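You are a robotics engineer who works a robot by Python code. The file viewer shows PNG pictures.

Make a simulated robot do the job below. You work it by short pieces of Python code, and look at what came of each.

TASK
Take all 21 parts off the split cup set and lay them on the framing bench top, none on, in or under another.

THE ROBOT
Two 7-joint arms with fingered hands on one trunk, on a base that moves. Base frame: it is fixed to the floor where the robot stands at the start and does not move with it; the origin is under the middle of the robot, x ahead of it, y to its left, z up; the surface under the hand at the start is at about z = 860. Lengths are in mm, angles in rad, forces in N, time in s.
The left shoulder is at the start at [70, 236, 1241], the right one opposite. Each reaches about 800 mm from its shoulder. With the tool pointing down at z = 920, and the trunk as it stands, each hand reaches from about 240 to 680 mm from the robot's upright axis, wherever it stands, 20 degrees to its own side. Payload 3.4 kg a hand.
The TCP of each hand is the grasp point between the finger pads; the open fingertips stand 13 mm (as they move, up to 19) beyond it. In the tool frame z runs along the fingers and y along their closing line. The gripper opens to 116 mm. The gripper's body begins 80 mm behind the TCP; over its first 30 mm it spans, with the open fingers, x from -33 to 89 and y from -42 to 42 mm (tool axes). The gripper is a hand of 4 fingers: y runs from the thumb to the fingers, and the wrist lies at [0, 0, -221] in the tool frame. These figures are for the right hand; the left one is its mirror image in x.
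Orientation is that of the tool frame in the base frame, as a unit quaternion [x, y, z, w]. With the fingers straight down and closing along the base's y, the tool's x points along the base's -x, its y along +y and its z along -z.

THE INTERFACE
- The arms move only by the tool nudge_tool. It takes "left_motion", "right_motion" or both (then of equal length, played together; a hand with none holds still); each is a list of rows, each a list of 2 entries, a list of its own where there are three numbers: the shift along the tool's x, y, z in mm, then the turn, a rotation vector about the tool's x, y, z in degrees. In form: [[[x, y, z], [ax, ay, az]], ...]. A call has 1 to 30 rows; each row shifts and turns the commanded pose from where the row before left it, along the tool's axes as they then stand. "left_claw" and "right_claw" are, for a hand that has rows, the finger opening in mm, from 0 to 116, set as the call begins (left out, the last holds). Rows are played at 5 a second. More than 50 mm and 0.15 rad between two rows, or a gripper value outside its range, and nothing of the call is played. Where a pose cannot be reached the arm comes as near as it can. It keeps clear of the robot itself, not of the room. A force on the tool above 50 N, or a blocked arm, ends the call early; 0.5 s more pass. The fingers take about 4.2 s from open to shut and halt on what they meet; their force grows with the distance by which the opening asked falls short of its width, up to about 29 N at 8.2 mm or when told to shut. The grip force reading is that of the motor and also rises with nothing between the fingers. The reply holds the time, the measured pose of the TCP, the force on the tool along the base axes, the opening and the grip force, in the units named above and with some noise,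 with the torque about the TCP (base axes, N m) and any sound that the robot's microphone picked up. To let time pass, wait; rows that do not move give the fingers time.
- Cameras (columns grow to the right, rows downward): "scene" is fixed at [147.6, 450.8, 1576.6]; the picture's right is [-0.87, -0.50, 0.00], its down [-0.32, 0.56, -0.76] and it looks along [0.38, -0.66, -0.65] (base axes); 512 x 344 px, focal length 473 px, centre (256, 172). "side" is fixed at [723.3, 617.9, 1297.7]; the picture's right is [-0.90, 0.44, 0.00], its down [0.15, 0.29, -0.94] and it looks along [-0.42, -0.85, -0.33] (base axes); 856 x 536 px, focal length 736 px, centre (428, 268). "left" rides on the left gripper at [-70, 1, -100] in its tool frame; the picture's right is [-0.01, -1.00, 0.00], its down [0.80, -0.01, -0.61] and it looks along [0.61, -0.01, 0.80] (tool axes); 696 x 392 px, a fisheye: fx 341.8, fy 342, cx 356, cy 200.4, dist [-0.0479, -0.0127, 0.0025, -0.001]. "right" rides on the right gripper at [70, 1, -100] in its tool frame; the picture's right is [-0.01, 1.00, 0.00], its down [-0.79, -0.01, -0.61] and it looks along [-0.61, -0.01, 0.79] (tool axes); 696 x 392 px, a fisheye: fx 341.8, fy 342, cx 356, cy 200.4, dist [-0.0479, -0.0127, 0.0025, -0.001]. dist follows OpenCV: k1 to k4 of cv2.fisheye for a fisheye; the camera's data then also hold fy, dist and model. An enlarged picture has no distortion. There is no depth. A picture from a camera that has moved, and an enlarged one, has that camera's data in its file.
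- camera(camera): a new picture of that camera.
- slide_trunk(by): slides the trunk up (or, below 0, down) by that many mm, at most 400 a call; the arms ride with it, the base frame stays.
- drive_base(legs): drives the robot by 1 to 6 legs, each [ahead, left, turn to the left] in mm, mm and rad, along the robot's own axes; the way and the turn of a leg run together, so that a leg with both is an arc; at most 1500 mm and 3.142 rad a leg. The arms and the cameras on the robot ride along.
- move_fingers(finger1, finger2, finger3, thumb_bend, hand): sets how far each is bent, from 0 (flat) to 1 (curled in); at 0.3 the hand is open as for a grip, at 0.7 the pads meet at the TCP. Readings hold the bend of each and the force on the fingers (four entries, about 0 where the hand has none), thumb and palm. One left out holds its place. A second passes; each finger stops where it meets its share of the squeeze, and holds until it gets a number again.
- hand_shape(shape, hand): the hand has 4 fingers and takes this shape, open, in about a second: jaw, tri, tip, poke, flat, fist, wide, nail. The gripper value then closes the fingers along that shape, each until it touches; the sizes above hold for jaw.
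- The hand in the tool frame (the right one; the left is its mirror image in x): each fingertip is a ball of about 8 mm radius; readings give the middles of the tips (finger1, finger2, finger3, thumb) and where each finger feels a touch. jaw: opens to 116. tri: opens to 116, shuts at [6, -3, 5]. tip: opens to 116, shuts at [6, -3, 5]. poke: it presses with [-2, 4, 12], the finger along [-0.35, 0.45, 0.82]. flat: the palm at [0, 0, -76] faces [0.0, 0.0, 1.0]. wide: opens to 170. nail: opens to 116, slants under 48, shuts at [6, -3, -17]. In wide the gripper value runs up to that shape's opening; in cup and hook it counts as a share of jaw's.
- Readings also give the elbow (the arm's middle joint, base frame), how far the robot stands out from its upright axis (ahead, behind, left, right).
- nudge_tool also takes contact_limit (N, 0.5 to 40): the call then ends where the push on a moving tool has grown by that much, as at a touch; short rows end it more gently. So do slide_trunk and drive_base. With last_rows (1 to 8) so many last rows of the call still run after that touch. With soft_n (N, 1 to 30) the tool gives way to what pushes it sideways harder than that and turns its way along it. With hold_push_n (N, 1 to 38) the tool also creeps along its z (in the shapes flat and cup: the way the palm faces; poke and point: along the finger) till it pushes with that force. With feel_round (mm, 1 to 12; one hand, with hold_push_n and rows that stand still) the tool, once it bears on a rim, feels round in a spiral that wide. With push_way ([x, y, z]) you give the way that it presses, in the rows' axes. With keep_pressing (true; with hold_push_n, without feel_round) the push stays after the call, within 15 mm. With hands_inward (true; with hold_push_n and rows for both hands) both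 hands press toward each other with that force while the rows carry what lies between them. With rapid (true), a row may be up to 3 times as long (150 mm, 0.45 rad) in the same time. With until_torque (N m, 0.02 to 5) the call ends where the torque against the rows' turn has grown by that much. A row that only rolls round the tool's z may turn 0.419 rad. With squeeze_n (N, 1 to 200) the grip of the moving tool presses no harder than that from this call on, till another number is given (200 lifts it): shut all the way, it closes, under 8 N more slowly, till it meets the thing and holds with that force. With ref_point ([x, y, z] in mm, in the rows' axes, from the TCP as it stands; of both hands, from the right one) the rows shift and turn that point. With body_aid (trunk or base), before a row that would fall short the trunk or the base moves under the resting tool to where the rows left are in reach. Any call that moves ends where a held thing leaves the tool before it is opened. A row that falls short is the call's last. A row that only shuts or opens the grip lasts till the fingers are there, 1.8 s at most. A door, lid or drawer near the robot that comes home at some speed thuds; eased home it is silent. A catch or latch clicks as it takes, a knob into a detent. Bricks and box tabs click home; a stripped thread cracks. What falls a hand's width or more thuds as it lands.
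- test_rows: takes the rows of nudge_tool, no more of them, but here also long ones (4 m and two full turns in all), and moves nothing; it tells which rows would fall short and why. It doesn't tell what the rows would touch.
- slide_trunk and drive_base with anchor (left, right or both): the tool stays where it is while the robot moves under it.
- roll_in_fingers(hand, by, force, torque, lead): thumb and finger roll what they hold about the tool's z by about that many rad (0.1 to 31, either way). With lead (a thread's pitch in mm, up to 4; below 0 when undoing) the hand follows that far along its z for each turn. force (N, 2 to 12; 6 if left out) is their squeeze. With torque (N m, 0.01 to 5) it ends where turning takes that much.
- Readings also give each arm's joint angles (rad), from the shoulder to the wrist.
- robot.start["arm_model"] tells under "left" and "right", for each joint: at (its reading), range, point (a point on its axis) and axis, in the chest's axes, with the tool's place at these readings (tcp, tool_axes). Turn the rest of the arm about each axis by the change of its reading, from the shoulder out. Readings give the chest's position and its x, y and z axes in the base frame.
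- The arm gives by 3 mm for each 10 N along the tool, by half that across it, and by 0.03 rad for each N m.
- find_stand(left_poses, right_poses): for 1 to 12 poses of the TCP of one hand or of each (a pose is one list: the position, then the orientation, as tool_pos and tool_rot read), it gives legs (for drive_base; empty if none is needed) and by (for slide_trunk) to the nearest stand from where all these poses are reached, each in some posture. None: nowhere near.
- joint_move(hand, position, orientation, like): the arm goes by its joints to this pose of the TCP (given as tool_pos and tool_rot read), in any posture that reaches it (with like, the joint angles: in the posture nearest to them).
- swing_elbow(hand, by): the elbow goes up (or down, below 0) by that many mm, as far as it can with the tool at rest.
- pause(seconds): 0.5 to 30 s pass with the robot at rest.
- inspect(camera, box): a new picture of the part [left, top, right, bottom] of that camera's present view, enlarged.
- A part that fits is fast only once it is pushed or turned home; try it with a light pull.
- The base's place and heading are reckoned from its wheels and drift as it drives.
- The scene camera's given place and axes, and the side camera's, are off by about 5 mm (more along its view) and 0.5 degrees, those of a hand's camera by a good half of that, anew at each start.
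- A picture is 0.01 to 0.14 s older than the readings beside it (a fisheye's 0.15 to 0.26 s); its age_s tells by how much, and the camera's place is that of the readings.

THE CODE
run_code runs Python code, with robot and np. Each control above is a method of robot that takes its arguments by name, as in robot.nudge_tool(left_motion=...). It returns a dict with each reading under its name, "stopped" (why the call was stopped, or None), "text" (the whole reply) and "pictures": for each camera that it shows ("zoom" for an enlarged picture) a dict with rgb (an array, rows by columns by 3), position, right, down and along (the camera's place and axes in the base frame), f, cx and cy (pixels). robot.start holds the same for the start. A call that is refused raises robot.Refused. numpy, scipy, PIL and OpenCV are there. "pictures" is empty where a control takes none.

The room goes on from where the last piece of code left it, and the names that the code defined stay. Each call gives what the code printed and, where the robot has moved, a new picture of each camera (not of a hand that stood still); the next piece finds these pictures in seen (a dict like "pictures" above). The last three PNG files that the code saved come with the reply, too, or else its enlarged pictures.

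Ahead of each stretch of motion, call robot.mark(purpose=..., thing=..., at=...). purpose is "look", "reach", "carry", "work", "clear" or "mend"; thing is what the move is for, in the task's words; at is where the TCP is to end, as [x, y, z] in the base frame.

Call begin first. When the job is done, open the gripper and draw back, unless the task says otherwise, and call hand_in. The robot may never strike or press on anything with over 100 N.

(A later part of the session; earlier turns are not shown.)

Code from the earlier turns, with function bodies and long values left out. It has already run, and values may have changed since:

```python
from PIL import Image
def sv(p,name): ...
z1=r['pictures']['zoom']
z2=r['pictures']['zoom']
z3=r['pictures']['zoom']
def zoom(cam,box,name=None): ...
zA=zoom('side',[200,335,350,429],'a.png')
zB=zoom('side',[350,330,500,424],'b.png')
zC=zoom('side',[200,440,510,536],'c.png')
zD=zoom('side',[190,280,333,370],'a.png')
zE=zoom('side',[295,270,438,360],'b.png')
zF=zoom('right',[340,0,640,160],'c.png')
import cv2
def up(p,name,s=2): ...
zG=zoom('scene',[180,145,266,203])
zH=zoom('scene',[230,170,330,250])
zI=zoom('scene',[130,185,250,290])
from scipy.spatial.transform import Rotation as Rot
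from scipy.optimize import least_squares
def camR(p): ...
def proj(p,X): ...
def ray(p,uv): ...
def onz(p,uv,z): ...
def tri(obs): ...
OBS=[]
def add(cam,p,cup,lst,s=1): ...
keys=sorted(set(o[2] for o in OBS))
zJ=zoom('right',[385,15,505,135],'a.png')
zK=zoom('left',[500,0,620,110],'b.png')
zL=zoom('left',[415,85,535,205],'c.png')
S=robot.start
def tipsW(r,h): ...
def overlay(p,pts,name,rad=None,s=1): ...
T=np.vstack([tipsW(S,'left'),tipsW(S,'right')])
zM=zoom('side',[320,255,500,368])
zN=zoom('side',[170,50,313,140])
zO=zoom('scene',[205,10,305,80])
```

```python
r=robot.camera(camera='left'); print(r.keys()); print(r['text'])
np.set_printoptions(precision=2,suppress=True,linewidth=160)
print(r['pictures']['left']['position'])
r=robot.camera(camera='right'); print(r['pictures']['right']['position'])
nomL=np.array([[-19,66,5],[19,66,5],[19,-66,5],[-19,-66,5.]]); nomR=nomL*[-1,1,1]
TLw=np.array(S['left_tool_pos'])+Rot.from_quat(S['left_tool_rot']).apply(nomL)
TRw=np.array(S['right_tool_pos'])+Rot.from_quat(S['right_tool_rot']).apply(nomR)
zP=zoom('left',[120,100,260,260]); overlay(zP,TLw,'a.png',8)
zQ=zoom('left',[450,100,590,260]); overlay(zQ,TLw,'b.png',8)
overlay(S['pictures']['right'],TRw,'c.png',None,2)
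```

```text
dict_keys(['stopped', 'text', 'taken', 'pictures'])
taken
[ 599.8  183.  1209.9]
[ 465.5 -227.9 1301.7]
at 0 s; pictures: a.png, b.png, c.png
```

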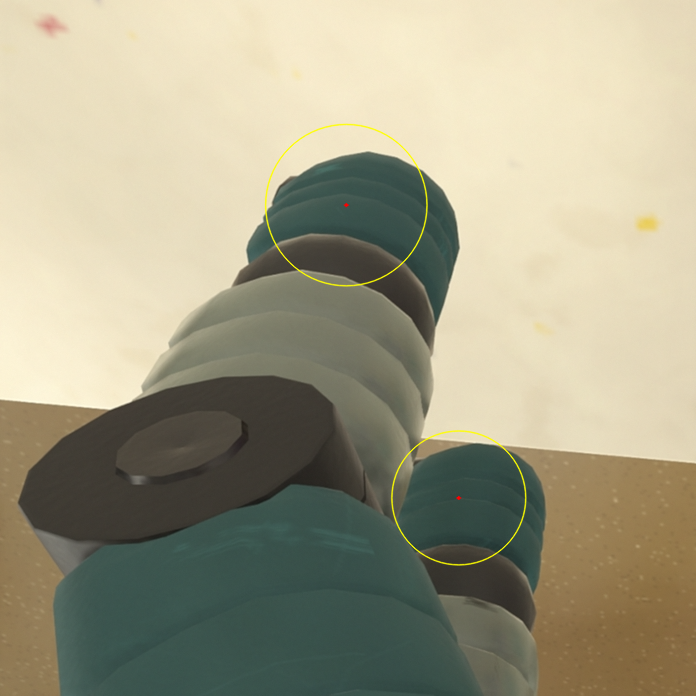

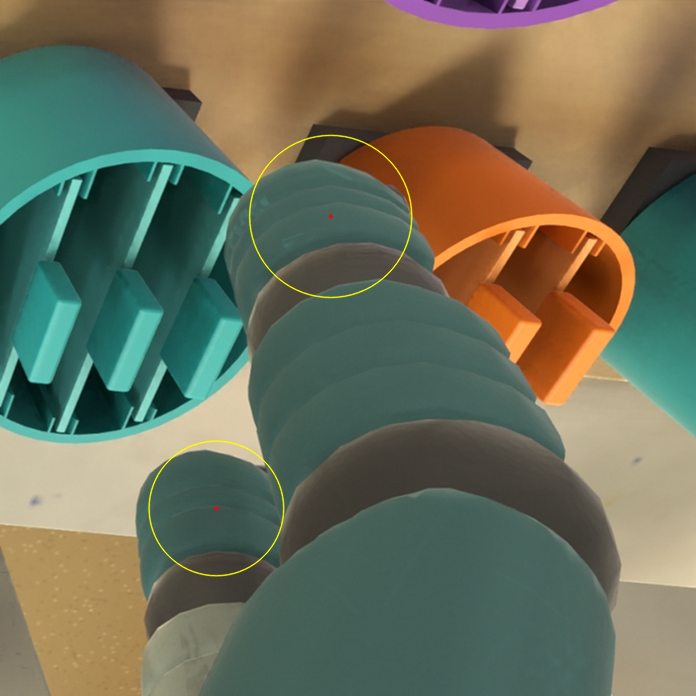

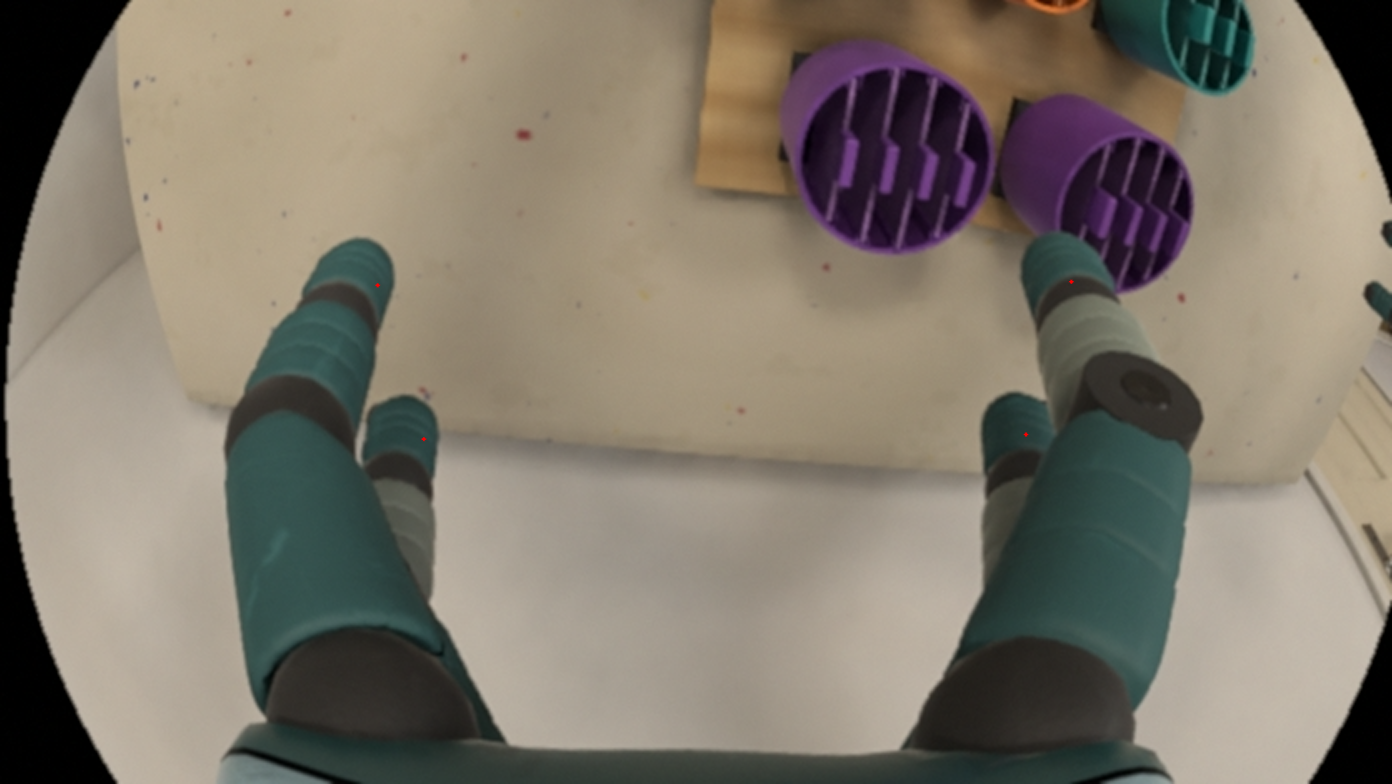

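```python
FT=[('side',zM,TLw[0],(467,419)),('side',zM,TLw[1],(716,366)),('side',zM,TLw[2],(322,70)),('side',zM,TLw[3],(108,106)),
    ('side',zN,TRw[1],(415,394)),('side',zN,TRw[2],(265,316)),('side',zN,TRw[3],(450,305)),
    ('scene',zO,TRw[0],(229,289)),('scene',zO,TRw[1],(136,263.5)),('scene',zO,TRw[2],(318,119)),('scene',zO,TRw[3],(405.5,139)),
    ('scene',zI,TLw[2],(275/2,173/2)),('scene',zI,TLw[3],(139/2,115/2)),
    ('left',zP,TLw[0],(367,232)),('left',zP,TLw[1],(476,510)),('left',zQ,TLw[3],(318,240)),('left',zQ,TLw[2],(204,517)),
    ('right',S['pictures']['right'],TRw[3],(177,139)),('right',S['pictures']['right'],TRw[2],(202,215)),('right',S['pictures']['right'],TRw[0],(531,136)),('right',S['pictures']['right'],TRw[1],(508.5,213.5))]
add('right',zF,'TR',[((157,277),(193,121)),((124,284),(159,97)),((95,268),(120,109))])
add('right',zF,'TL',[((494,320),(586,182)),((461,327),(566,161)),((441,318),(523,172))])
add('right',zF,'O',[((306,285),(357,170)),((279,284),(324,165))])
add('left',z3,'PR',[((514,415),(412,541)),((558,401),(421,553)),((586,403),(453,554)),((594,429),(497,540))])
cams=['side','scene','left','right']
def corr(p,c):
    q=dict(p); Rm=Rot.from_rotvec(c[3:]).as_matrix()
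    q['position']=p['position']+c[:3]
    for k in('right','down','along'): q[k]=Rm@p[k]
    return q
keys=sorted(set(o[2] for o in OBS)); ki={k:i for i,k in enumerate(keys)}
X0=np.array([tri([(o[1],o[3]) for o in OBS if o[2]==k])[0] for k in keys])
def res(v):
    C={c:v[6*i:6*i+6] for i,c in enumerate(cams)}; X=v[24:].reshape(-1,3); out=[]
    for c,p,k,uv in OBS:
        q=corr(p,C[c]); d=(X[ki[k]]-q['position'])@q['along']
        out+=list((proj(q,X[ki[k]])[0]-uv)*d/p['f']/0.4)
    for c,p,P,uv in FT:
        q=corr(p,C[c]); d=(P-q['position'])@q['along']
        out+=list((proj(q,P)[0]-uv)*d/p['f']/0.8)
    for c in cams:
        s=1 if c in('side','scene') else .6
        out+=list(C[c][:3]/(5*s))+list(C[c][3:]/(0.009*s))
    for g in 'PTO':
        zz=np.array([X[ki[k],2] for k in keys if k[0][0]==g]); out+=list((zz-zz.mean())/0.3)
    return np.array(out)
sol=least_squares(res,np.r_[np.zeros(24),X0.ravel()],x_scale=np.r_[np.tile([1,1,1,.002,.002,.002],4),np.ones(X0.size)])
CC={c:sol.x[6*i:6*i+6] for i,c in enumerate(cams)}; XX=sol.x[24:].reshape(-1,3)
print(np.sqrt(np.mean(sol.fun**2)))
for c in cams: print(c,CC[c][:3],np.degrees(CC[c][3:]))
print((sol.fun[2*len(OBS):2*len(OBS)+2*len(FT)]*.8).reshape(-1,2).T)
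DIV={}
for k in keys:
    if k[2]=='f':
        a=XX[ki[k]];b=XX[ki[(k[0],k[1],'n')]]; DIV[k[:2]]=dict(c=(a+b)/2,w=np.linalg.norm(a-b),yaw=np.degrees(np.arctan2(*(a-b)[[1,0]])))
        print(k[:2],DIV[k[:2]])
P0={c:corr(S['pictures'][c],CC[c]) for c in cams}
print('bench', tri([(P0['side'],(32,273)),(P0['scene'],(276,59)),(P0['right'],(94,199))]))
print('red spot',tri([(corr(z1,CC['side']),(38,340)),(corr(zI,CC['scene']),(5,183)),(corr(z3,CC['left']),(241,210))]))
for c,uv in [('scene',(460,119)),('scene',(303,343)),('left',(86,187)),('left',(690,240)),('left',(57,20)),('right',(652,241)),('right',(59,20))]:
    print(c,uv,onz(P0[c],uv,860))
```

```text
1.665476084860415
side [ 2.98  0.28 -2.83] [-0.28  0.07 -0.2 ]
scene [10.19  1.05 -6.18] [ 0.11 -0.41 -0.57]
left [ 1.77 -1.56  4.83] [ 0.36 -0.89 -0.41]
right [ 4.04  3.17 -3.14] [-0.19 -0.04 -0.03]
[[-0.6   0.52 -0.15 -0.73 -0.18 -0.79  0.31  0.81 -0.14  0.09  0.73  1.37  0.81  0.83  0.3  -1.91 -0.74  0.07 -0.07  1.52  1.55]
 [-0.24 -0.41  0.13 -0.04 -0.22  0.08  0.27 -1.11 -1.   -0.4  -0.31  0.45 -0.08 -1.14 -0.98 -1.32 -0.75 -0.55  0.6  -0.38  0.54]]
('O', 0) {'c': array([443.06, -33.34, 945.49]), 'w': np.float64(54.22050191408479), 'yaw': np.float64(-7.905339239166829)}
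('O', 1) {'c': array([441.1 , -53.  , 945.61]), 'w': np.float64(54.80349860675116), 'yaw': np.float64(-6.797591192163869)}
('PL', 0) {'c': array([586.43,  45.77, 975.47]), 'w': np.float64(76.71364497606669), 'yaw': np.float64(-6.534282588445808)}
('PL', 1) {'c': array([584.1 ,  25.73, 975.43]), 'w': np.float64(95.92554371191352), 'yaw': np.float64(-6.813999660222464)}
('PL', 2) {'c': array([581.77,   5.81, 975.46]), 'w': np.float64(95.91943612224608), 'yaw': np.float64(-6.819426134373949)}
('PL', 3) {'c': array([579.59, -13.79, 975.49]), 'w': np.float64(76.48376504449281), 'yaw': np.float64(-6.544124382254243)}
('PR', 0) {'c': array([ 569.16, -103.41,  975.58]), 'w': np.float64(76.75237485164887), 'yaw': np.float64(-6.346248095517527)}
('PR', 1) {'c': array([ 566.96, -122.69,  975.26]), 'w': np.float64(95.40557719754402), 'yaw': np.float64(-6.875629967872702)}
('PR', 2) {'c': array([ 565.46, -143.28,  975.58]), 'w': np.float64(94.59725056251133), 'yaw': np.float64(-5.650787211229501)}
('PR', 3) {'c': array([ 563.83, -163.83,  975.9 ]), 'w': np.float64(73.0059058321799), 'yaw': np.float64(-4.0837148169693025)}
('TL', 0) {'c': array([457.23,  90.94, 960.11]), 'w': np.float64(65.72451036771223), 'yaw': np.float64(-7.01501434724761)}
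('TL', 1) {'c': array([454.81,  71.52, 960.37]), 'w': np.float64(77.92010011187413), 'yaw': np.float64(-7.04886954278909)}
('TL', 2) {'c': array([453.19,  52.08, 960.54]), 'w': np.float64(66.6731532853484), 'yaw': np.float64(-6.3273566547821165)}
('TR', 0) {'c': array([ 431.62, -137.48,  960.38]), 'w': np.float64(66.01966468461598), 'yaw': np.float64(-6.496759448629775)}
('TR', 1) {'c': array([ 429.17, -157.37,  960.38]), 'w': np.float64(78.23819925521451), 'yaw': np.float64(-6.104932279488116)}
('TR', 2) {'c': array([ 427.04, -177.26,  960.5 ]), 'w': np.float64(66.0709414405), 'yaw': np.float64(-6.428806343396628)}
bench (array([ 799.51, -798.86,  860.18]), [np.float64(4.460773933059246), np.float64(4.014814238286072), np.float64(5.305156819024379)])
red spot (array([681.08,  80.92, 960.27]), [np.float64(30.08526804516127), np.float64(33.15463743273685), np.float64(8.883058809968208)])
scene (460, 119) [ 206.7  -732.78  860.  ]
scene (303, 343) [296.36  61.   860.  ]
left (86, 187) [364.1  642.27 860.  ]
left (690, 240) [ 212.09 -717.99  860.  ]
left (57, 20) [658.22 613.1  860.  ]
right (652, 241) [951.14 591.46 860.  ]
right (59, 20) [ 401.94 -747.09  860.  ]
at 0 s; pictures: none, as the robot has not moved
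```

```python
OBS=[o for o in OBS if o[1] is not z3]
def fit():
    global sol,CC,XX,P0
    sol=least_squares(res,np.r_[np.zeros(24),X0.ravel()],x_scale=np.r_[np.tile([1,1,1,.002,.002,.002],4),np.ones(X0.size)],loss='soft_l1')
    CC={c:sol.x[6*i:6*i+6] for i,c in enumerate(cams)}; XX=sol.x[24:].reshape(-1,3)
    print(np.sqrt(np.mean(sol.fun**2)))
    for c in cams: print(c,CC[c][:3],np.degrees(CC[c][3:]))
    print((sol.fun[2*len(OBS):2*len(OBS)+2*len(FT)]*.8).reshape(-1,2).T)
    for o,e in zip(OBS,sol.fun[:2*len(OBS)].reshape(-1,2)*.4):
        if np.hypot(*e)>0.8: print(o[0],o[2],e)
    for k in keys:
        if k[2]=='f':
            a=XX[ki[k]];b=XX[ki[(k[0],k[1],'n')]]; DIV[k[:2]]=dict(c=(a+b)/2,w=round(float(np.linalg.norm(a-b)),1),yaw=round(float(np.degrees(np.arctan2(*(a-b)[[1,0]]))),1))
            print(k[:2],DIV[k[:2]])
    P0={c:corr(S['pictures'][c],CC[c]) for c in cams}
fit()
print('bench', tri([(P0['side'],(32,273)),(P0['scene'],(276,59)),(P0['right'],(94,199))]))
print('red spot',tri([(corr(z1,CC['side']),(38,340)),(corr(zI,CC['scene']),(238,13.5)),(corr(zG,CC['scene']),(29,262)),(corr(z3,CC['left']),(473,291)),(P0['right'],(413.5,133.5))]))
print('red spot2',tri([(corr(zI,CC['scene']),(5,183)),(corr(z3,CC['left']),(241,210)),(P0['right'],(591,149))]))
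for c,uv in [('scene',(460,119)),('scene',(303,343)),('left',(86,187)),('left',(690,240)),('left',(57,20)),('right',(652,241)),('right',(59,20)),('right',(94,199)),('scene',(276,59))]:
    print(c,uv,onz(P0[c],uv,860))
```

```text
0.6646922481269185
side [ 3.98  0.88 -2.14] [-0.18  0.3  -0.2 ]
scene [ 8.24 -1.85 -1.81] [ 0.36 -0.26 -0.36]
left [3.42 0.81 2.46] [-0.18 -0.12 -0.08]
right [ 2.93  4.03 -1.89] [-0.43 -0.08  0.03]
[[-0.77  0.27 -0.27 -0.8   0.27 -0.33  0.75  0.25 -0.6  -0.01  0.55  0.41  0.02  0.77  0.41 -0.58  0.14  0.51  0.25  0.63  0.6 ]
 [ 0.08  0.07  0.49  0.17 -0.28 -0.18  0.17 -0.57 -0.6  -0.4  -0.16  0.95  0.3  -0.26  0.03 -0.32  0.03 -0.43  0.35  0.03  0.73]]
scene ('O', 0, 'f') [ 0.74 -0.34]
right ('TL', 0, 'f') [0.96 1.39]
right ('TL', 1, 'f') [0.09 1.47]
right ('TL', 2, 'f') [-0.43 -1.71]
right ('O', 0, 'f') [0.59 0.75]
('O', 0) {'c': array([442.  , -33.71, 945.41]), 'w': 54.4, 'yaw': -7.7}
('O', 1) {'c': array([440.07, -53.35, 945.54]), 'w': 54.9, 'yaw': -6.6}
('PL', 0) {'c': array([585.67,  45.9 , 975.04]), 'w': 76.7, 'yaw': -6.0}
('PL', 1) {'c': array([583.4,  25.9, 975. ]), 'w': 95.9, 'yaw': -6.1}
('PL', 2) {'c': array([581.11,   5.75, 975.01]), 'w': 95.9, 'yaw': -6.2}
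('PL', 3) {'c': array([579.02, -13.97, 975.03]), 'w': 76.5, 'yaw': -6.0}
('PR', 0) {'c': array([ 569.2 , -103.46,  975.03]), 'w': 76.7, 'yaw': -6.2}
('PR', 1) {'c': array([ 567.04, -123.38,  975.08]), 'w': 95.9, 'yaw': -6.3}
('PR', 2) {'c': array([ 564.86, -143.17,  975.11]), 'w': 96.0, 'yaw': -6.3}
('PR', 3) {'c': array([ 562.62, -163.  ,  975.13]), 'w': 76.7, 'yaw': -6.3}
('TL', 0) {'c': array([456.11,  90.41, 960.16]), 'w': 66.1, 'yaw': -6.5}
('TL', 1) {'c': array([453.75,  70.88, 960.38]), 'w': 78.4, 'yaw': -6.6}
('TL', 2) {'c': array([451.85,  51.34, 960.54]), 'w': 66.6, 'yaw': -6.0}
('TR', 0) {'c': array([ 430.66, -137.83,  960.36]), 'w': 66.2, 'yaw': -6.3}
('TR', 1) {'c': array([ 428.23, -157.69,  960.37]), 'w': 78.4, 'yaw': -5.9}
('TR', 2) {'c': array([ 426.07, -177.63,  960.46]), 'w': 66.2, 'yaw': -6.3}
bench (array([ 800.86, -801.48,  857.89]), [np.float64(2.5105596011127624), np.float64(1.9291519700414097), np.float64(1.539141748510349)])
red spot (array([ 684.01, -146.33,  860.23]), [np.float64(0.33397937048312343), np.float64(0.7566656498928321), np.float64(0.4686296026282257), np.float64(0.306196403455196), np.float64(0.7798407372617198)])
red spot2 (array([659.89,  94.83, 954.49]), [np.float64(12.487974108837191), np.float64(27.735751168178005), np.float64(16.457599092195636)])
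scene (460, 119) [ 207.16 -730.94  860.  ]
scene (303, 343) [294.45  60.43 860.  ]
left (86, 187) [360.71 635.5  860.  ]
left (690, 240) [ 201.1  -751.43  860.  ]
left (57, 20) [651.61 603.88 860.  ]
right (652, 241) [947.52 587.6  860.  ]
right (59, 20) [ 401.2  -752.24  860.  ]
right (94, 199) [ 798.53 -796.22  860.  ]
scene (276, 59) [ 796.62 -797.09  860.  ]
at 0 s; pictures: none, as the robot has not moved
```

```python
psi=np.radians(-6.25); U=np.array([np.cos(psi),np.sin(psi),0]); V=np.array([-np.sin(psi),np.cos(psi),0]); Z=np.array([0,0,1.])
def uv_(X): X=np.asarray(X,float); return np.array([X@U,X@V,X@Z]).T
def W(u,v,z): return u*U+v*V+z*Z
def onplane(p,px,X,n):
    d=ray(p,px); return p['position']+d*((X-p['position'])@n)/(d@n)
CUP={}
for c,n in dict(PL=4,PR=4,TL=3,TR=3,O=2).items():
    ctr=np.mean([DIV[(c,i)]['c'] for i in range(n)],0); CUP[c]=dict(c=ctr,n=n); print(c,ctr,uv_(ctr),[round(float((DIV[(c,i)]['c']-ctr)@V),1) for i in range(n)])
q=corr(zA,CC['side']); X=DIV[('PL',0)]['c']
print('tab front',[uv_(onplane(q,px,X+3*V,V)-X) for px in [(370,270),(524,247),(530,360),(376,385)]])
print('tab back top',[uv_(onplane(q,px,X-3*V,V)-X) for px in [(363,257),(518,235)]])
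q=corr(zB,CC['side']); X=DIV[('TL',0)]['c']
print('tab front',[uv_(onplane(q,px,X+3*V,V)-X) for px in [(411,331),(550,308),(549,418),(411,442)]])
q=corr(zC,CC['side']); qi=corr(zI,CC['scene']); qh=corr(zH,CC['scene']); q2=corr(z2,CC['scene'])
print('seat PL near-left corner top/bot',uv_(tri([(q,(354,405)),(qi,(199,289))])[0]),uv_(tri([(q,(355,432)),(qi,(199.5,301))])[0]))
print('board near-left top/bot',uv_(tri([(q,(830,428)),(q2,(250,340))])[0]),uv_(onz(q,(829,454),860)))
print('board corners',uv_(onz(qi,(10,279),872)),uv_(onz(qh,(457,196),872)),uv_(onz(P0['right'],(348.5,92),872)))
print('bench',uv_(np.array([(205,-733,860),(798,-797,860),(947,580,860),(358,637,860)])))
def circ(c,r,z,n=48): t=np.linspace(0,2*np.pi,n,endpoint=False); return np.c_[c[0]+r*np.cos(t),c[1]+r*np.sin(t),np.full(n,z)]
for c,r_ in dict(PL=52.5,PR=52.5,TL=42.5,TR=42.5,O=32.5).items(): CUP[c]['r']=r_
pts=np.vstack([circ(d['c'],d['r'],z) for d in CUP.values() for z in (d['c'][2],883)])
overlay(q,pts,'a.png',None,1.5); overlay(qh,pts,'b.png',None,2)
```

```text
PL [582.3   15.9  975.02] [577.11  79.19 975.02] [30.2, 10.1, -10.2, -30.0]
PR [ 565.93 -133.25  975.08] [577.07 -70.85 975.08] [30.0, 9.9, -10.0, -29.9]
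TL [453.9   70.88 960.36] [443.49 119.87 960.36] [19.7, -0.0, -19.6]
TR [ 428.32 -157.72  960.4 ] [ 442.95 -110.15  960.4 ] [20.0, 0.0, -20.0]
O [441.04 -43.53 945.47] [443.15   4.74 945.47] [9.9, -9.9]
tab front [array([11.64,  3.  , 20.73]), array([-11.68,   3.  ,  20.46]), array([-11.5 ,   3.  ,   1.02]), array([12.06,  3.  ,  1.19])]
tab back top [array([11.85, -3.  , 20.01]), array([-11.8 ,  -3.  ,  19.58])]
tab front [array([11.97,  3.  , 20.83]), array([-11.44,   3.  ,  20.61]), array([-11.51,   3.  ,   0.94]), array([11.96,  3.  ,  1.18])]
seat PL near-left corner top/bot [541.12 126.31 885.61] [541.43 127.31 875.78]
board near-left top/bot [394.01 181.56 878.54] [388.6  173.46 860.  ]
board corners [641.53 176.53 872.  ] [ 392.67 -173.22  872.  ] [ 638.67 -169.69  872.  ]
bench [[ 283.58 -706.33  860.  ]
 [ 880.02 -705.39  860.  ]
 [ 878.23  679.65  860.  ]
 [ 286.52  672.19  860.  ]]
at 0 s; pictures: a.png, b.png
```

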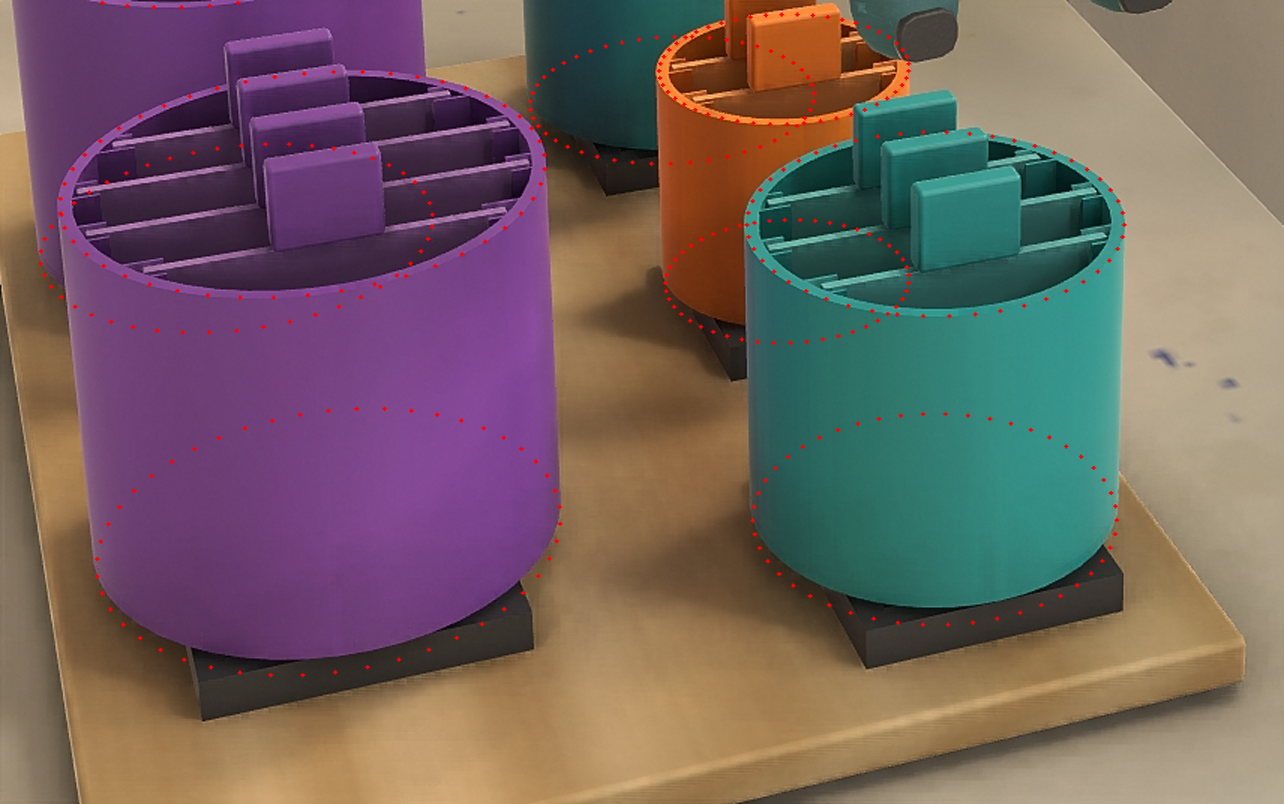

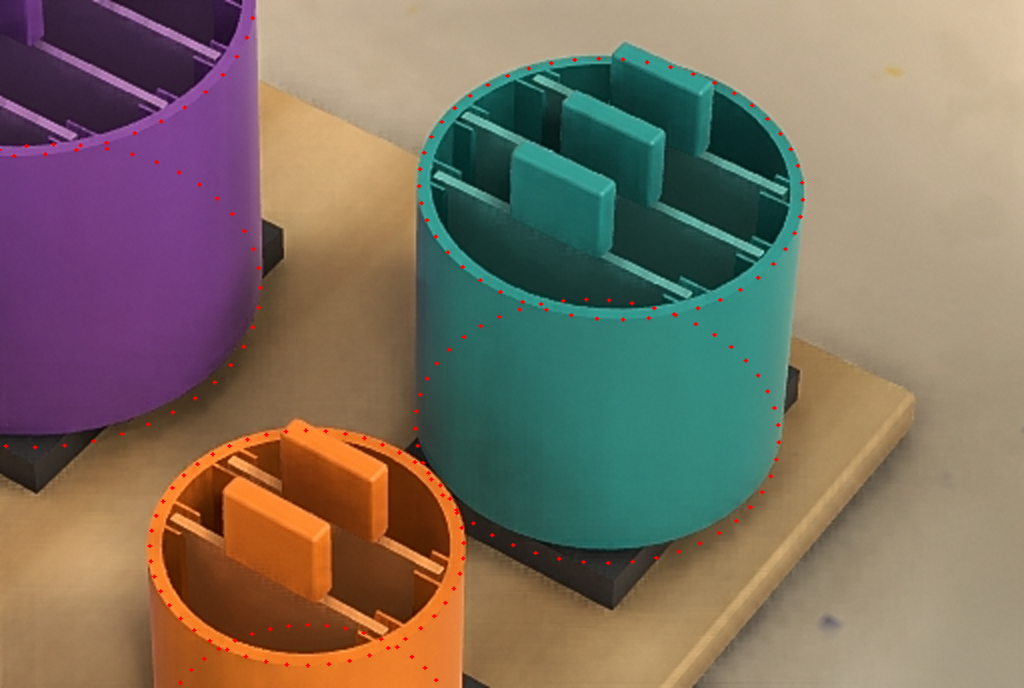

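```python
for c,(u_,v_,z_) in dict(PL=(577.1,79.2,975),PR=(577.1,-70.8,975),TL=(443.2,119.6,960.3),TR=(443.1,-110.4,960.3),O=(443.15,4.6,945.4)).items():
    CUP[c]['c']=W(u_,v_,z_); n=CUP[c]['n']
    for i in range(n): DIV[(c,i)]['c']=W(u_,v_+20*((n-1)/2-i),z_); DIV[(c,i)]['h']=z_-889
robot.mark(purpose='reach',thing='divider of the right teal cup',at=list(map(float,DIV[('TR',2)]['c']+[0,0,16])))
r=robot.hand_shape(shape='tip',hand='right'); print(r['text'])
z=zoom('scene',[190,0,320,87]); up(z,'a.png')
z=zoom('side',[140,0,340,125],'b.png')
```

```text
time_s: 0.9
left_tool_pos: [530.3, 183.9, 1112.0]
left_tool_rot: [0.0, 1.0, -0.001, 0.0]
left_contact_force: [0.4, -1.1, 0.1]
left_ft_torque: [-0.04, 0.01, -0.05]
left_opening: 115.7
left_grasp_force: 0.0
left_shape: jaw
left_bend: [0.3, 0.3, 0.3, 0.3]
left_finger forces: [0.0, 0.0, 0.1, 0.0, 0.0, 0.0]
left_fingertips: [[-18.6, 66.0, 5.3], [19.2, 65.7, 4.9], [19.2, -65.9, 4.5], [-19.2, -66.3, 5.5]]
left_joint angles: [1.637, 0.651, -1.375, 1.463, -1.545, 1.81, -0.75]
left_elbow: [303.2, 379.3, 1261.4]
right_tool_pos: [536.6, -225.4, 1201.9]
right_tool_rot: [0.0, 1.0, 0.0, -0.001]
right_contact_force: [0.2, 0.6, 0.9]
right_ft_torque: [-0.02, -0.01, 0.0]
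right_opening: 116.1
right_grasp_force: 0.1
right_shape: tip
right_bend: [0.3, 0.3, 0.3, 0.3]
right_finger forces: [0.0, 0.0, 0.0, 0.0, 0.0, 0.0]
right_fingertips: [[19.2, 66.4, 4.8], [-19.3, 65.6, 5.4], [-18.7, -65.7, 5.2], [19.6, -65.4, 4.8]]
right_joint angles: [1.878, 0.656, -1.459, 1.283, -1.414, 1.923, 2.239]
right_elbow: [288.1, -380.3, 1313.3]
trunk travel left (down, up): [-748.0, 192.0]
robot x, y, heading: [-1.9, -0.6, -0.004]
stands out: [625.0, 263.0, 450.0, 448.0]
chest position: [3.9, 0.4, 1241.7]
chest axes: [[1.0, 0.0, -0.0034], [0.0, 1.0, 0.0001], [0.0034, -0.0001, 1.0]]
at 1 s; pictures: scene, side, a.png, b.png
```

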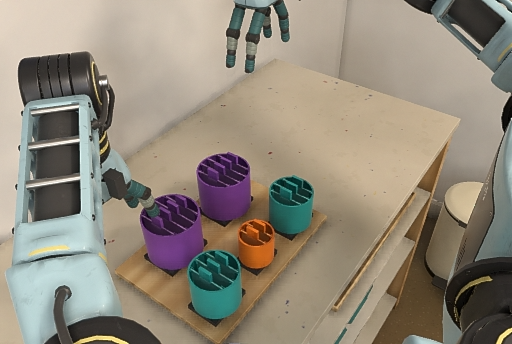

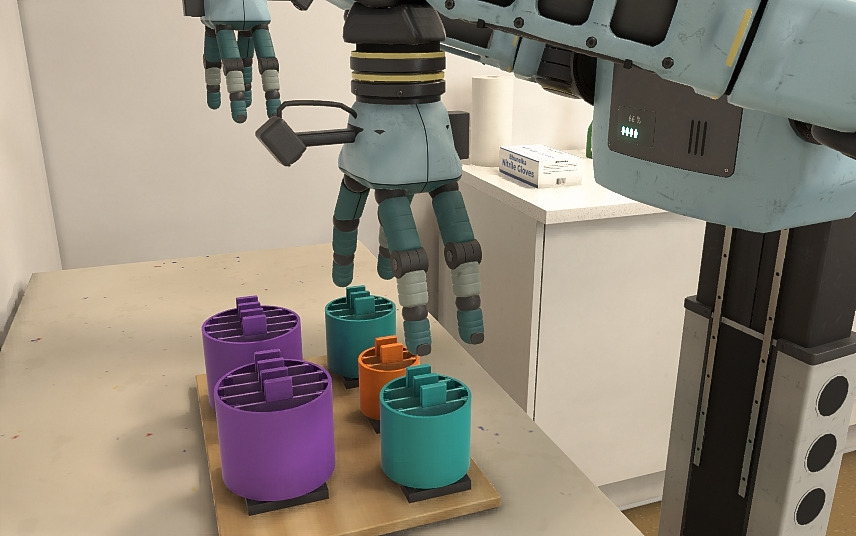

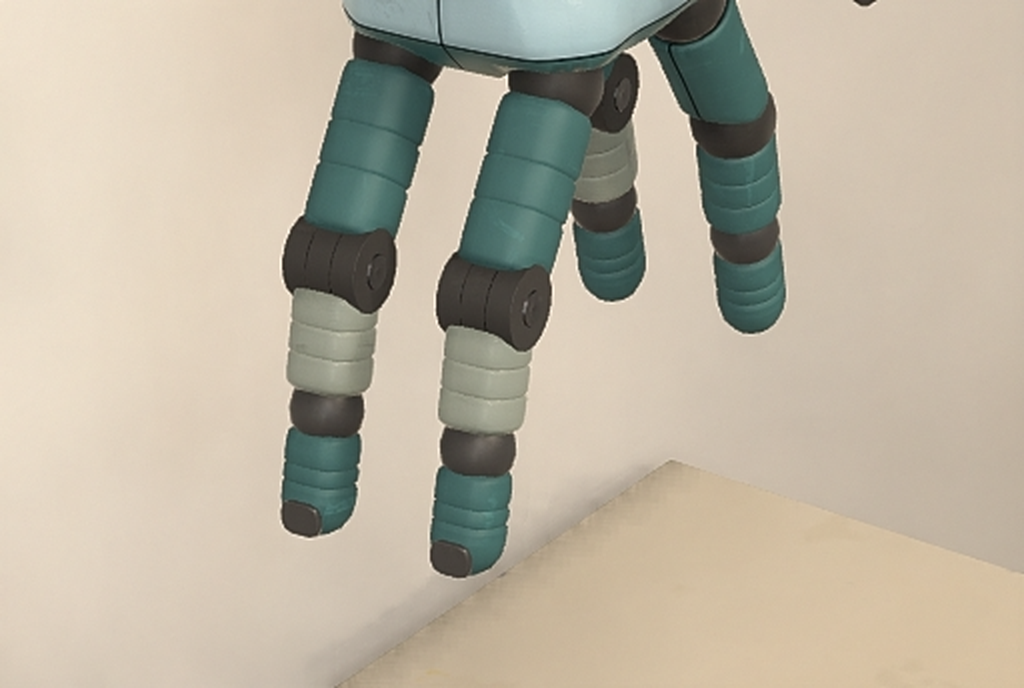

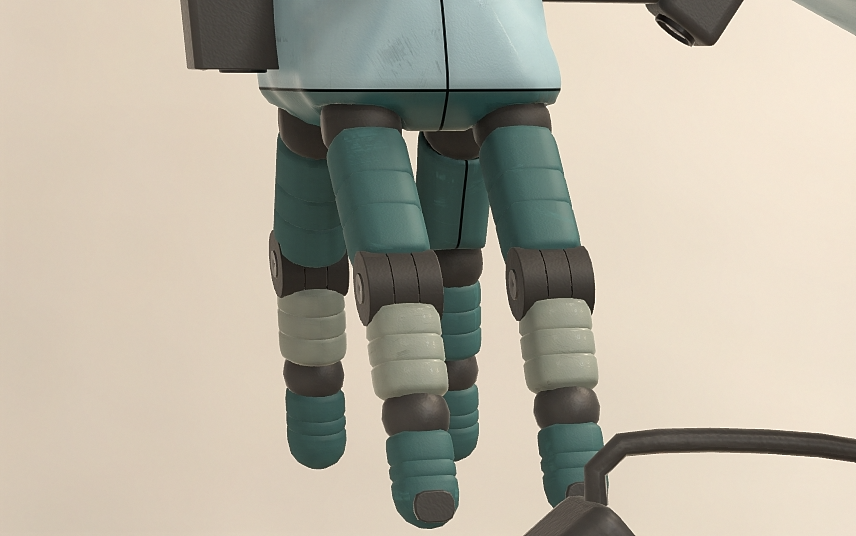

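```python
from scipy.spatial.transform import Slerp
last=r
R0=Rot.from_matrix(np.c_[-V,-U,-Z])
SG={'right':1,'left':-1}
def ori(h,yaw=0,tilt=0):
    return Rot.from_euler('z',SG[h]*yaw,degrees=True)*R0*Rot.from_euler('y',SG[h]*tilt,degrees=True)
def cur(h): return np.array(last[h+'_tool_pos'],float),Rot.from_quat(last[h+'_tool_rot'])
def torows(p,R,poses):
    rows=[]
    for q,Q in poses:
        rows.append([[float(x) for x in R.inv().apply(q-p)],[float(x) for x in (R.inv()*Q).as_rotvec(degrees=True)]]); p,R=q,Q
    return rows
def test(h,poses):
    p,R=cur(h); return robot.test_rows(**{h+'_motion':torows(p,R,poses)})
h='right'
g=DIV[('TR',2)]['c']+[0,0,15]
t=test(h,[(g+[0,0,60],ori(h,0,-30)),(g,ori(h,0,-30)),(g+[0,0,110],ori(h,0,-30)),(W(500,-400,950),ori(h,60,50)),(W(500,-400,875),ori(h,60,50))])
print(t)
for u_,v_ in [(340,-250),(340,-550),(500,-250),(500,-550),(700,-250),(700,-550),(780,-300)]:
    for yaw,tilt in [(0,30),(0,50),(45,50),(90,50),(90,65)]:
        t=test(h,[(g+[0,0,110],ori(h,0,-30)),(W(u_,v_,950),ori(h,yaw,tilt)),(W(u_,v_,875),ori(h,yaw,tilt))])
        print(u_,v_,yaw,tilt,t['text'][:200].replace('\n',' | '))
```

```text
ts end (1 is at the shoulder); short by 3.0 mm and 0.017 rad; another posture of the arm reaches the last pose; with body_aid the robot looks for a place from which the rows are in reach)\nright fingertips at the last pose, as now bent (base frame): [[426.0, -516.0, 885.0], [406.0, -502.0, 856.0], [484.0, -396.0, 856.0], [504.0, -410.0, 886.0]]', 'right hand would fall short': 'row 4, 5 (row 4: joint 5 at its end (1 is at the shoulder); short by 3.0 mm and 0.017 rad; another posture of the arm reaches the last pose; with body_aid the robot looks for a place from which the rows are in reach)', 'right fingertips at the last pose, as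 now bent (base frame)': [[426.0, -516.0, 885.0], [406.0, -502.0, 856.0], [484.0, -396.0, 856.0], [504.0, -410.0, 886.0]], 'pictures': {}}
340 -250 0 30 every row is in reach | right fingertips at the last pose, as now bent (base frame): [[242.0, -299.0, 879.0], [245.0, -266.0, 860.0], [376.0, -281.0, 860.0], [373.0, -313.0, 879.0]]
340 -250 0 50 every row is in reach | right fingertips at the last pose, as now bent (base frame): [[242.0, -296.0, 885.0], [245.0, -272.0, 856.0], [376.0, -286.0, 856.0], [373.0, -310.0, 885.0]]
340 -250 45 50 right hand would fall short: row 2, 3 (row 2: joint 4 at its end (1 is at the shoulder); short by 77.0 mm and 0.576 rad; another posture of the arm reaches the last pose; with body_aid the robot looks
340 -250 90 50 right hand would fall short: row 2, 3 (row 2: joint 4 at its end (1 is at the shoulder); short by 113.0 mm and 1.082 rad; another posture of the arm reaches the last pose; with body_aid the robot look
340 -250 90 65 right hand would fall short: row 2, 3 (row 2: joint 4 at its end (1 is at the shoulder); short by 128.0 mm and 1.309 rad; another posture of the arm reaches the last pose; with body_aid the robot look
340 -550 0 30 every row is in reach | right fingertips at the last pose, as now bent (base frame): [[209.0, -597.0, 879.0], [213.0, -564.0, 860.0], [344.0, -579.0, 860.0], [340.0, -612.0, 879.0]]
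340 -550 0 50 every row is in reach | right fingertips at the last pose, as now bent (base frame): [[209.0, -594.0, 885.0], [212.0, -570.0, 856.0], [343.0, -584.0, 856.0], [341.0, -609.0, 885.0]]
340 -550 45 50 right hand would fall short: row 2, 3 (row 2: joint 2, 5 at its end (1 is at the shoulder); short by 6.0 mm and 0.035 rad; another posture of the arm reaches the last pose; with body_aid the robot loo
340 -550 90 50 every row is in reach | right fingertips at the last pose, as now bent (base frame): [[285.0, -653.0, 885.0], [261.0, -650.0, 856.0], [276.0, -519.0, 856.0], [300.0, -522.0, 885.0]]
340 -550 90 65 right hand would fall short: row 2 (row 2: joint 4 at its end (1 is at the shoulder); short by 241.0 mm and 1.134 rad; another posture of the arm reaches the last pose; with body_aid the robot looks f
500 -250 0 30 every row is in reach | right fingertips at the last pose, as now bent (base frame): [[401.0, -316.0, 879.0], [404.0, -284.0, 860.0], [536.0, -298.0, 860.0], [532.0, -331.0, 879.0]]
500 -250 0 50 every row is in reach | right fingertips at the last pose, as now bent (base frame): [[401.0, -313.0, 885.0], [404.0, -289.0, 856.0], [535.0, -303.0, 857.0], [532.0, -328.0, 886.0]]
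500 -250 45 50 every row is in reach | right fingertips at the last pose, as now bent (base frame): [[427.0, -358.0, 885.0], [412.0, -339.0, 856.0], [515.0, -257.0, 856.0], [530.0, -276.0, 886.0]]
500 -250 90 50 right hand would fall short: row 2, 3 (row 2: joint 5 at its end (1 is at the shoulder); short by 9.0 mm and 0.105 rad; another posture of the arm reaches the last pose; with body_aid the robot looks 
500 -250 90 65 right hand would fall short: row 2, 3 (row 2: joint 5 at its end (1 is at the shoulder); short by 41.0 mm and 0.471 rad; another posture of the arm reaches the last pose; with body_aid the robot looks
500 -550 0 30 every row is in reach | right fingertips at the last pose, as now bent (base frame): [[368.0, -615.0, 879.0], [372.0, -582.0, 860.0], [503.0, -596.0, 860.0], [499.0, -629.0, 879.0]]
500 -550 0 50 every row is in reach | right fingertips at the last pose, as now bent (base frame): [[368.0, -612.0, 885.0], [371.0, -587.0, 856.0], [502.0, -602.0, 856.0], [500.0, -626.0, 886.0]]
500 -550 45 50 right hand would fall short: row 3 (row 3: joint 5 at its end (1 is at the shoulder); short by 16.0 mm and 0.017 rad; another posture of the arm reaches the last pose; with body_aid the robot looks fo
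500 -550 90 50 every row is in reach | right fingertips at the last pose, as now bent (base frame): [[444.0, -670.0, 885.0], [420.0, -668.0, 856.0], [435.0, -536.0, 856.0], [459.0, -539.0, 885.0]]
500 -550 90 65 every row is in reach | right fingertips at the last pose, as now bent (base frame): [[441.0, -670.0, 889.0], [425.0, -668.0, 855.0], [439.0, -537.0, 855.0], [455.0, -539.0, 889.0]]
700 -250 0 30 right hand would fall short: row 2, 3 (row 2: the arm is stretched; short by 38.0 mm and 0.122 rad; no clear posture reaches the last pose from here; it does with the base 100.0 mm ahead and 0.0 to th
700 -250 0 50 right hand would fall short: row 2, 3 (row 2: the arm is stretched; short by 54.0 mm and 0.227 rad; no clear posture reaches the last pose from here; it does with the base 100.0 mm ahead and 0.0 to th
700 -250 45 50 every row is in reach | right fingertips at the last pose, as now bent (base frame): [[626.0, -380.0, 886.0], [610.0, -361.0, 857.0], [713.0, -279.0, 857.0], [729.0, -298.0, 886.0]]
700 -250 90 50 every row is in reach | right fingertips at the last pose, as now bent (base frame): [[676.0, -394.0, 886.0], [652.0, -391.0, 857.0], [666.0, -260.0, 857.0], [690.0, -263.0, 886.0]]
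700 -250 90 65 right hand would fall short: row 2, 3 (row 2: joint 5 at its end (1 is at the shoulder); short by 34.0 mm and 0.227 rad; another posture of the arm reaches the last pose; with body_aid the robot looks
700 -550 0 30 right hand would fall short: row 2, 3 (row 2: the arm is stretched; short by 102.0 mm and 0.209 rad; no clear posture reaches the last pose from here; it does with the base 200.0 mm ahead and 0.0 to t
700 -550 0 50 right hand would fall short: row 2, 3 (row 2: the arm is stretched; short by 86.0 mm and 0.227 rad; no clear posture reaches the last pose from here; it does with the base 100.0 mm ahead and 0.0 to th
700 -550 45 50 every row is in reach | right fingertips at the last pose, as now bent (base frame): [[593.0, -678.0, 886.0], [578.0, -659.0, 857.0], [681.0, -577.0, 857.0], [696.0, -596.0, 886.0]]
700 -550 90 50 right hand would fall short: row 3 (row 3: the arm is stretched; short by 14.0 mm and 0.0 rad; the last pose is in reach with the trunk moved by -50.0 mm; with body_aid the robot looks for a place fro
700 -550 90 65 right hand would fall short: row 3 (row 3: joint 7 at its end (1 is at the shoulder); short by 17.0 mm and 0.0 rad; the last pose is in reach with the trunk moved by -150.0 mm; with body_aid the robot
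780 -300 0 30 right hand would fall short: row 2, 3 (row 2: the arm is stretched; short by 123.0 mm and 0.314 rad; no clear posture reaches the last pose from here; it does with the base 200.0 mm ahead and 0.0 to t
780 -300 0 50 right hand would fall short: row 2, 3 (row 2: the arm is stretched; short by 128.0 mm and 0.436 rad; no clear posture reaches the last pose from here; it does with the base 200.0 mm ahead and 0.0 to t
780 -300 45 50 right hand would fall short: row 2, 3 (row 2: the arm is stretched; short by 7.0 mm and 0.017 rad; the last pose is in reach with the trunk moved by -100.0 mm; with body_aid the robot looks for a plac
780 -300 90 50 every row is in reach | right fingertips at the last pose, as now bent (base frame): [[750.0, -452.0, 886.0], [726.0, -449.0, 857.0], [740.0, -318.0, 857.0], [764.0, -321.0, 886.0]]
780 -300 90 65 every row is in reach | right fingertips at the last pose, as now bent (base frame): [[747.0, -452.0, 890.0], [731.0, -450.0, 855.0], [745.0, -319.0, 855.0], [761.0, -321.0, 890.0]]
at 1 s; pictures: scene, side
```

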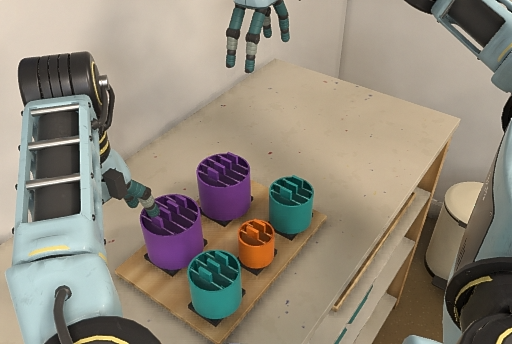

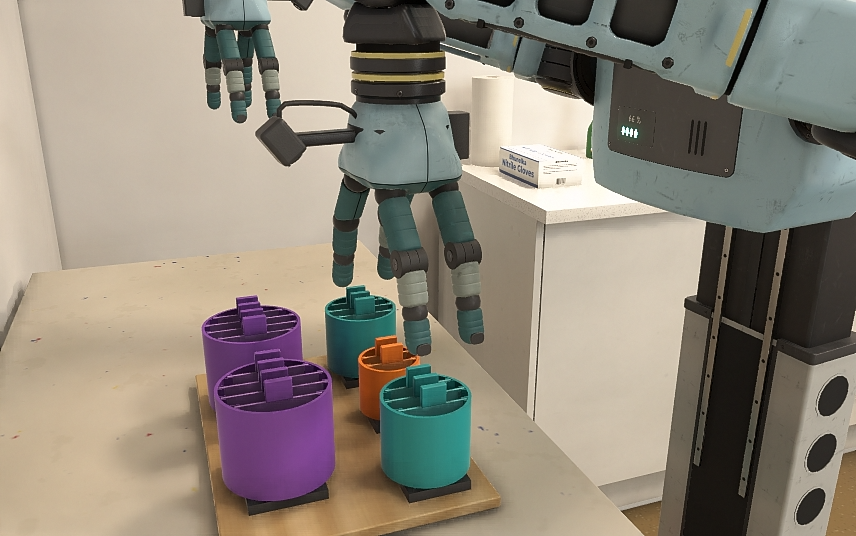

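```python
def dense(way,blend=40,n=60):
    # way: list of (pos,Rot); corners rounded by quadratic blends
    P=[np.array(w[0],float) for w in way]; Rs=[w[1] for w in way]
    sl=Slerp(np.arange(len(way)),Rot.concatenate(Rs))
    def at(s):
        i=min(int(s),len(P)-2); return P[i]+(P[i+1]-P[i])*(s-i), sl(s)
    L=[max(np.linalg.norm(P[i+1]-P[i]),1e-6) for i in range(len(P)-1)]
    bl=blend if hasattr(blend,'__len__') else [blend]*(len(P)-2)
    out=[]; s0=0
    for i in range(1,len(P)):
        if i<len(P)-1:
            a=min(bl[i-1]/L[i-1],.5); b=min(bl[i-1]/L[i],.5)
            for s in np.linspace(s0,i-a,n,endpoint=False): out.append(at(s))
            for t in np.linspace(0,1,n,endpoint=False):
                p1,R1=at(i-a+a*t); p2,R2=at(i+b*t)
                out.append((p1+(p2-p1)*t,R1*Rot.from_rotvec(t*(R1.inv()*R2).as_rotvec())))
            s0=i+b
        else:
            for s in np.linspace(s0,i,n): out.append(at(s))
    return out
def sample(D,step=44,rstep=0.14,ease=(1.5,2.0)):
    d=[0]+[max(np.linalg.norm(b[0]-a[0])/step,(a[1].inv()*b[1]).magnitude()/rstep)+1e-9 for a,b in zip(D[:-1],D[1:])]
    s=np.cumsum(d); Lt=s[-1]
    N=max(int(np.ceil(Lt+(ease[0]+ease[1])/2)),1)
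    tt=np.linspace(0,N,N*40+1); v=np.minimum(1,np.minimum((tt+1e-6)/max(ease[0],1e-6),(N-tt+1e-6)/max(ease[1],1e-6)))
    c=np.r_[0,np.cumsum((v[1:]+v[:-1])/2)]; c=c/c[-1]*Lt
    out=[]
    for k in range(1,N+1):
        x=c[k*40]; i=min(np.searchsorted(s,x),len(s)-1); i=max(i,1); f=np.clip((x-s[i-1])/(s[i]-s[i-1]),0,1)
        a,b=D[i-1],D[i]; out.append((a[0]+(b[0]-a[0])*f,a[1]*Rot.from_rotvec(f*(a[1].inv()*b[1]).as_rotvec())))
    return out
def plan(h,way,ref=(0,0,0),blend=40,start=None,**kw):
    p,R=start or cur(h); ref=np.array(ref,float)
    D=dense([(p+R.apply(ref),R)]+list(way),blend)
    return sample([(q-Q.apply(ref),Q) for q,Q in D],**kw)
def show(h,r=None):
    r=r or last
    print('t',r['time_s'],'stop',r['stopped'],'pos',r[h+'_tool_pos'],'F',r[h+'_contact_force'],'open',r[h+'_opening'],'grip',r[h+'_grasp_force'],'ff',r[h+'_finger forces'])
    print('  tips',r[h+'_fingertips'],'q',r[h+'_joint angles'],'elbow',r[h+'_elbow'],'chest',r['chest position'])
    for k in r:
        if k not in S: print('  ',k,':',r[k])
CMD={}
def play(h,poses,claw=None,start=None,**kw):
    global last
    p,R=start or cur(h); rows=torows(p,R,poses)
    a={h+'_motion':rows}
    if claw is not None: a[h+'_claw']=claw
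    last=robot.nudge_tool(**a,**kw); CMD[h]=poses[-1]; return last
def check(h,poses):
    t=test(h,poses); ok='every row is in reach' in t['text']
    if not ok: print(t['text'].split('\n')[0])
    return ok
def mark(purpose,thing,at): robot.mark(purpose=purpose,thing=thing,at=[round(float(x),1) for x in at])
h='right'
ps=plan(h,[(DIV[('TR',2)]['c']+[0,0,120]-15*V,ori(h,0,0))]); print(len(ps))
if check(h,ps):
    mark('reach','divider of the right teal cup',ps[-1][0]); play(h,ps,claw=40); show(h)
z=zoom('side',[270,90,470,300],'a.png')
```

```text
13
t 4.7 stop None pos [423.0, -193.7, 1078.1] F [-0.2, 0.5, 0.4] open 40.0 grip 0.1 ff [0.1, 0.0, 0.0, 0.0, 0.1, 0.0]
  tips [[18.8, 27.4, 3.7], [-19.0, 28.4, 4.0], [-18.4, -27.8, 4.4], [19.3, -28.1, 4.8]] q [1.674, 0.962, -1.496, 2.021, -1.452, 1.684, 1.18] elbow [248.6, -443.0, 1262.3] chest [3.4, 0.3, 1242.2]
   right joints allow a turn about the tool's z of : [1.745, -4.189]
at 5 s; pictures: scene, right, side, a.png
```

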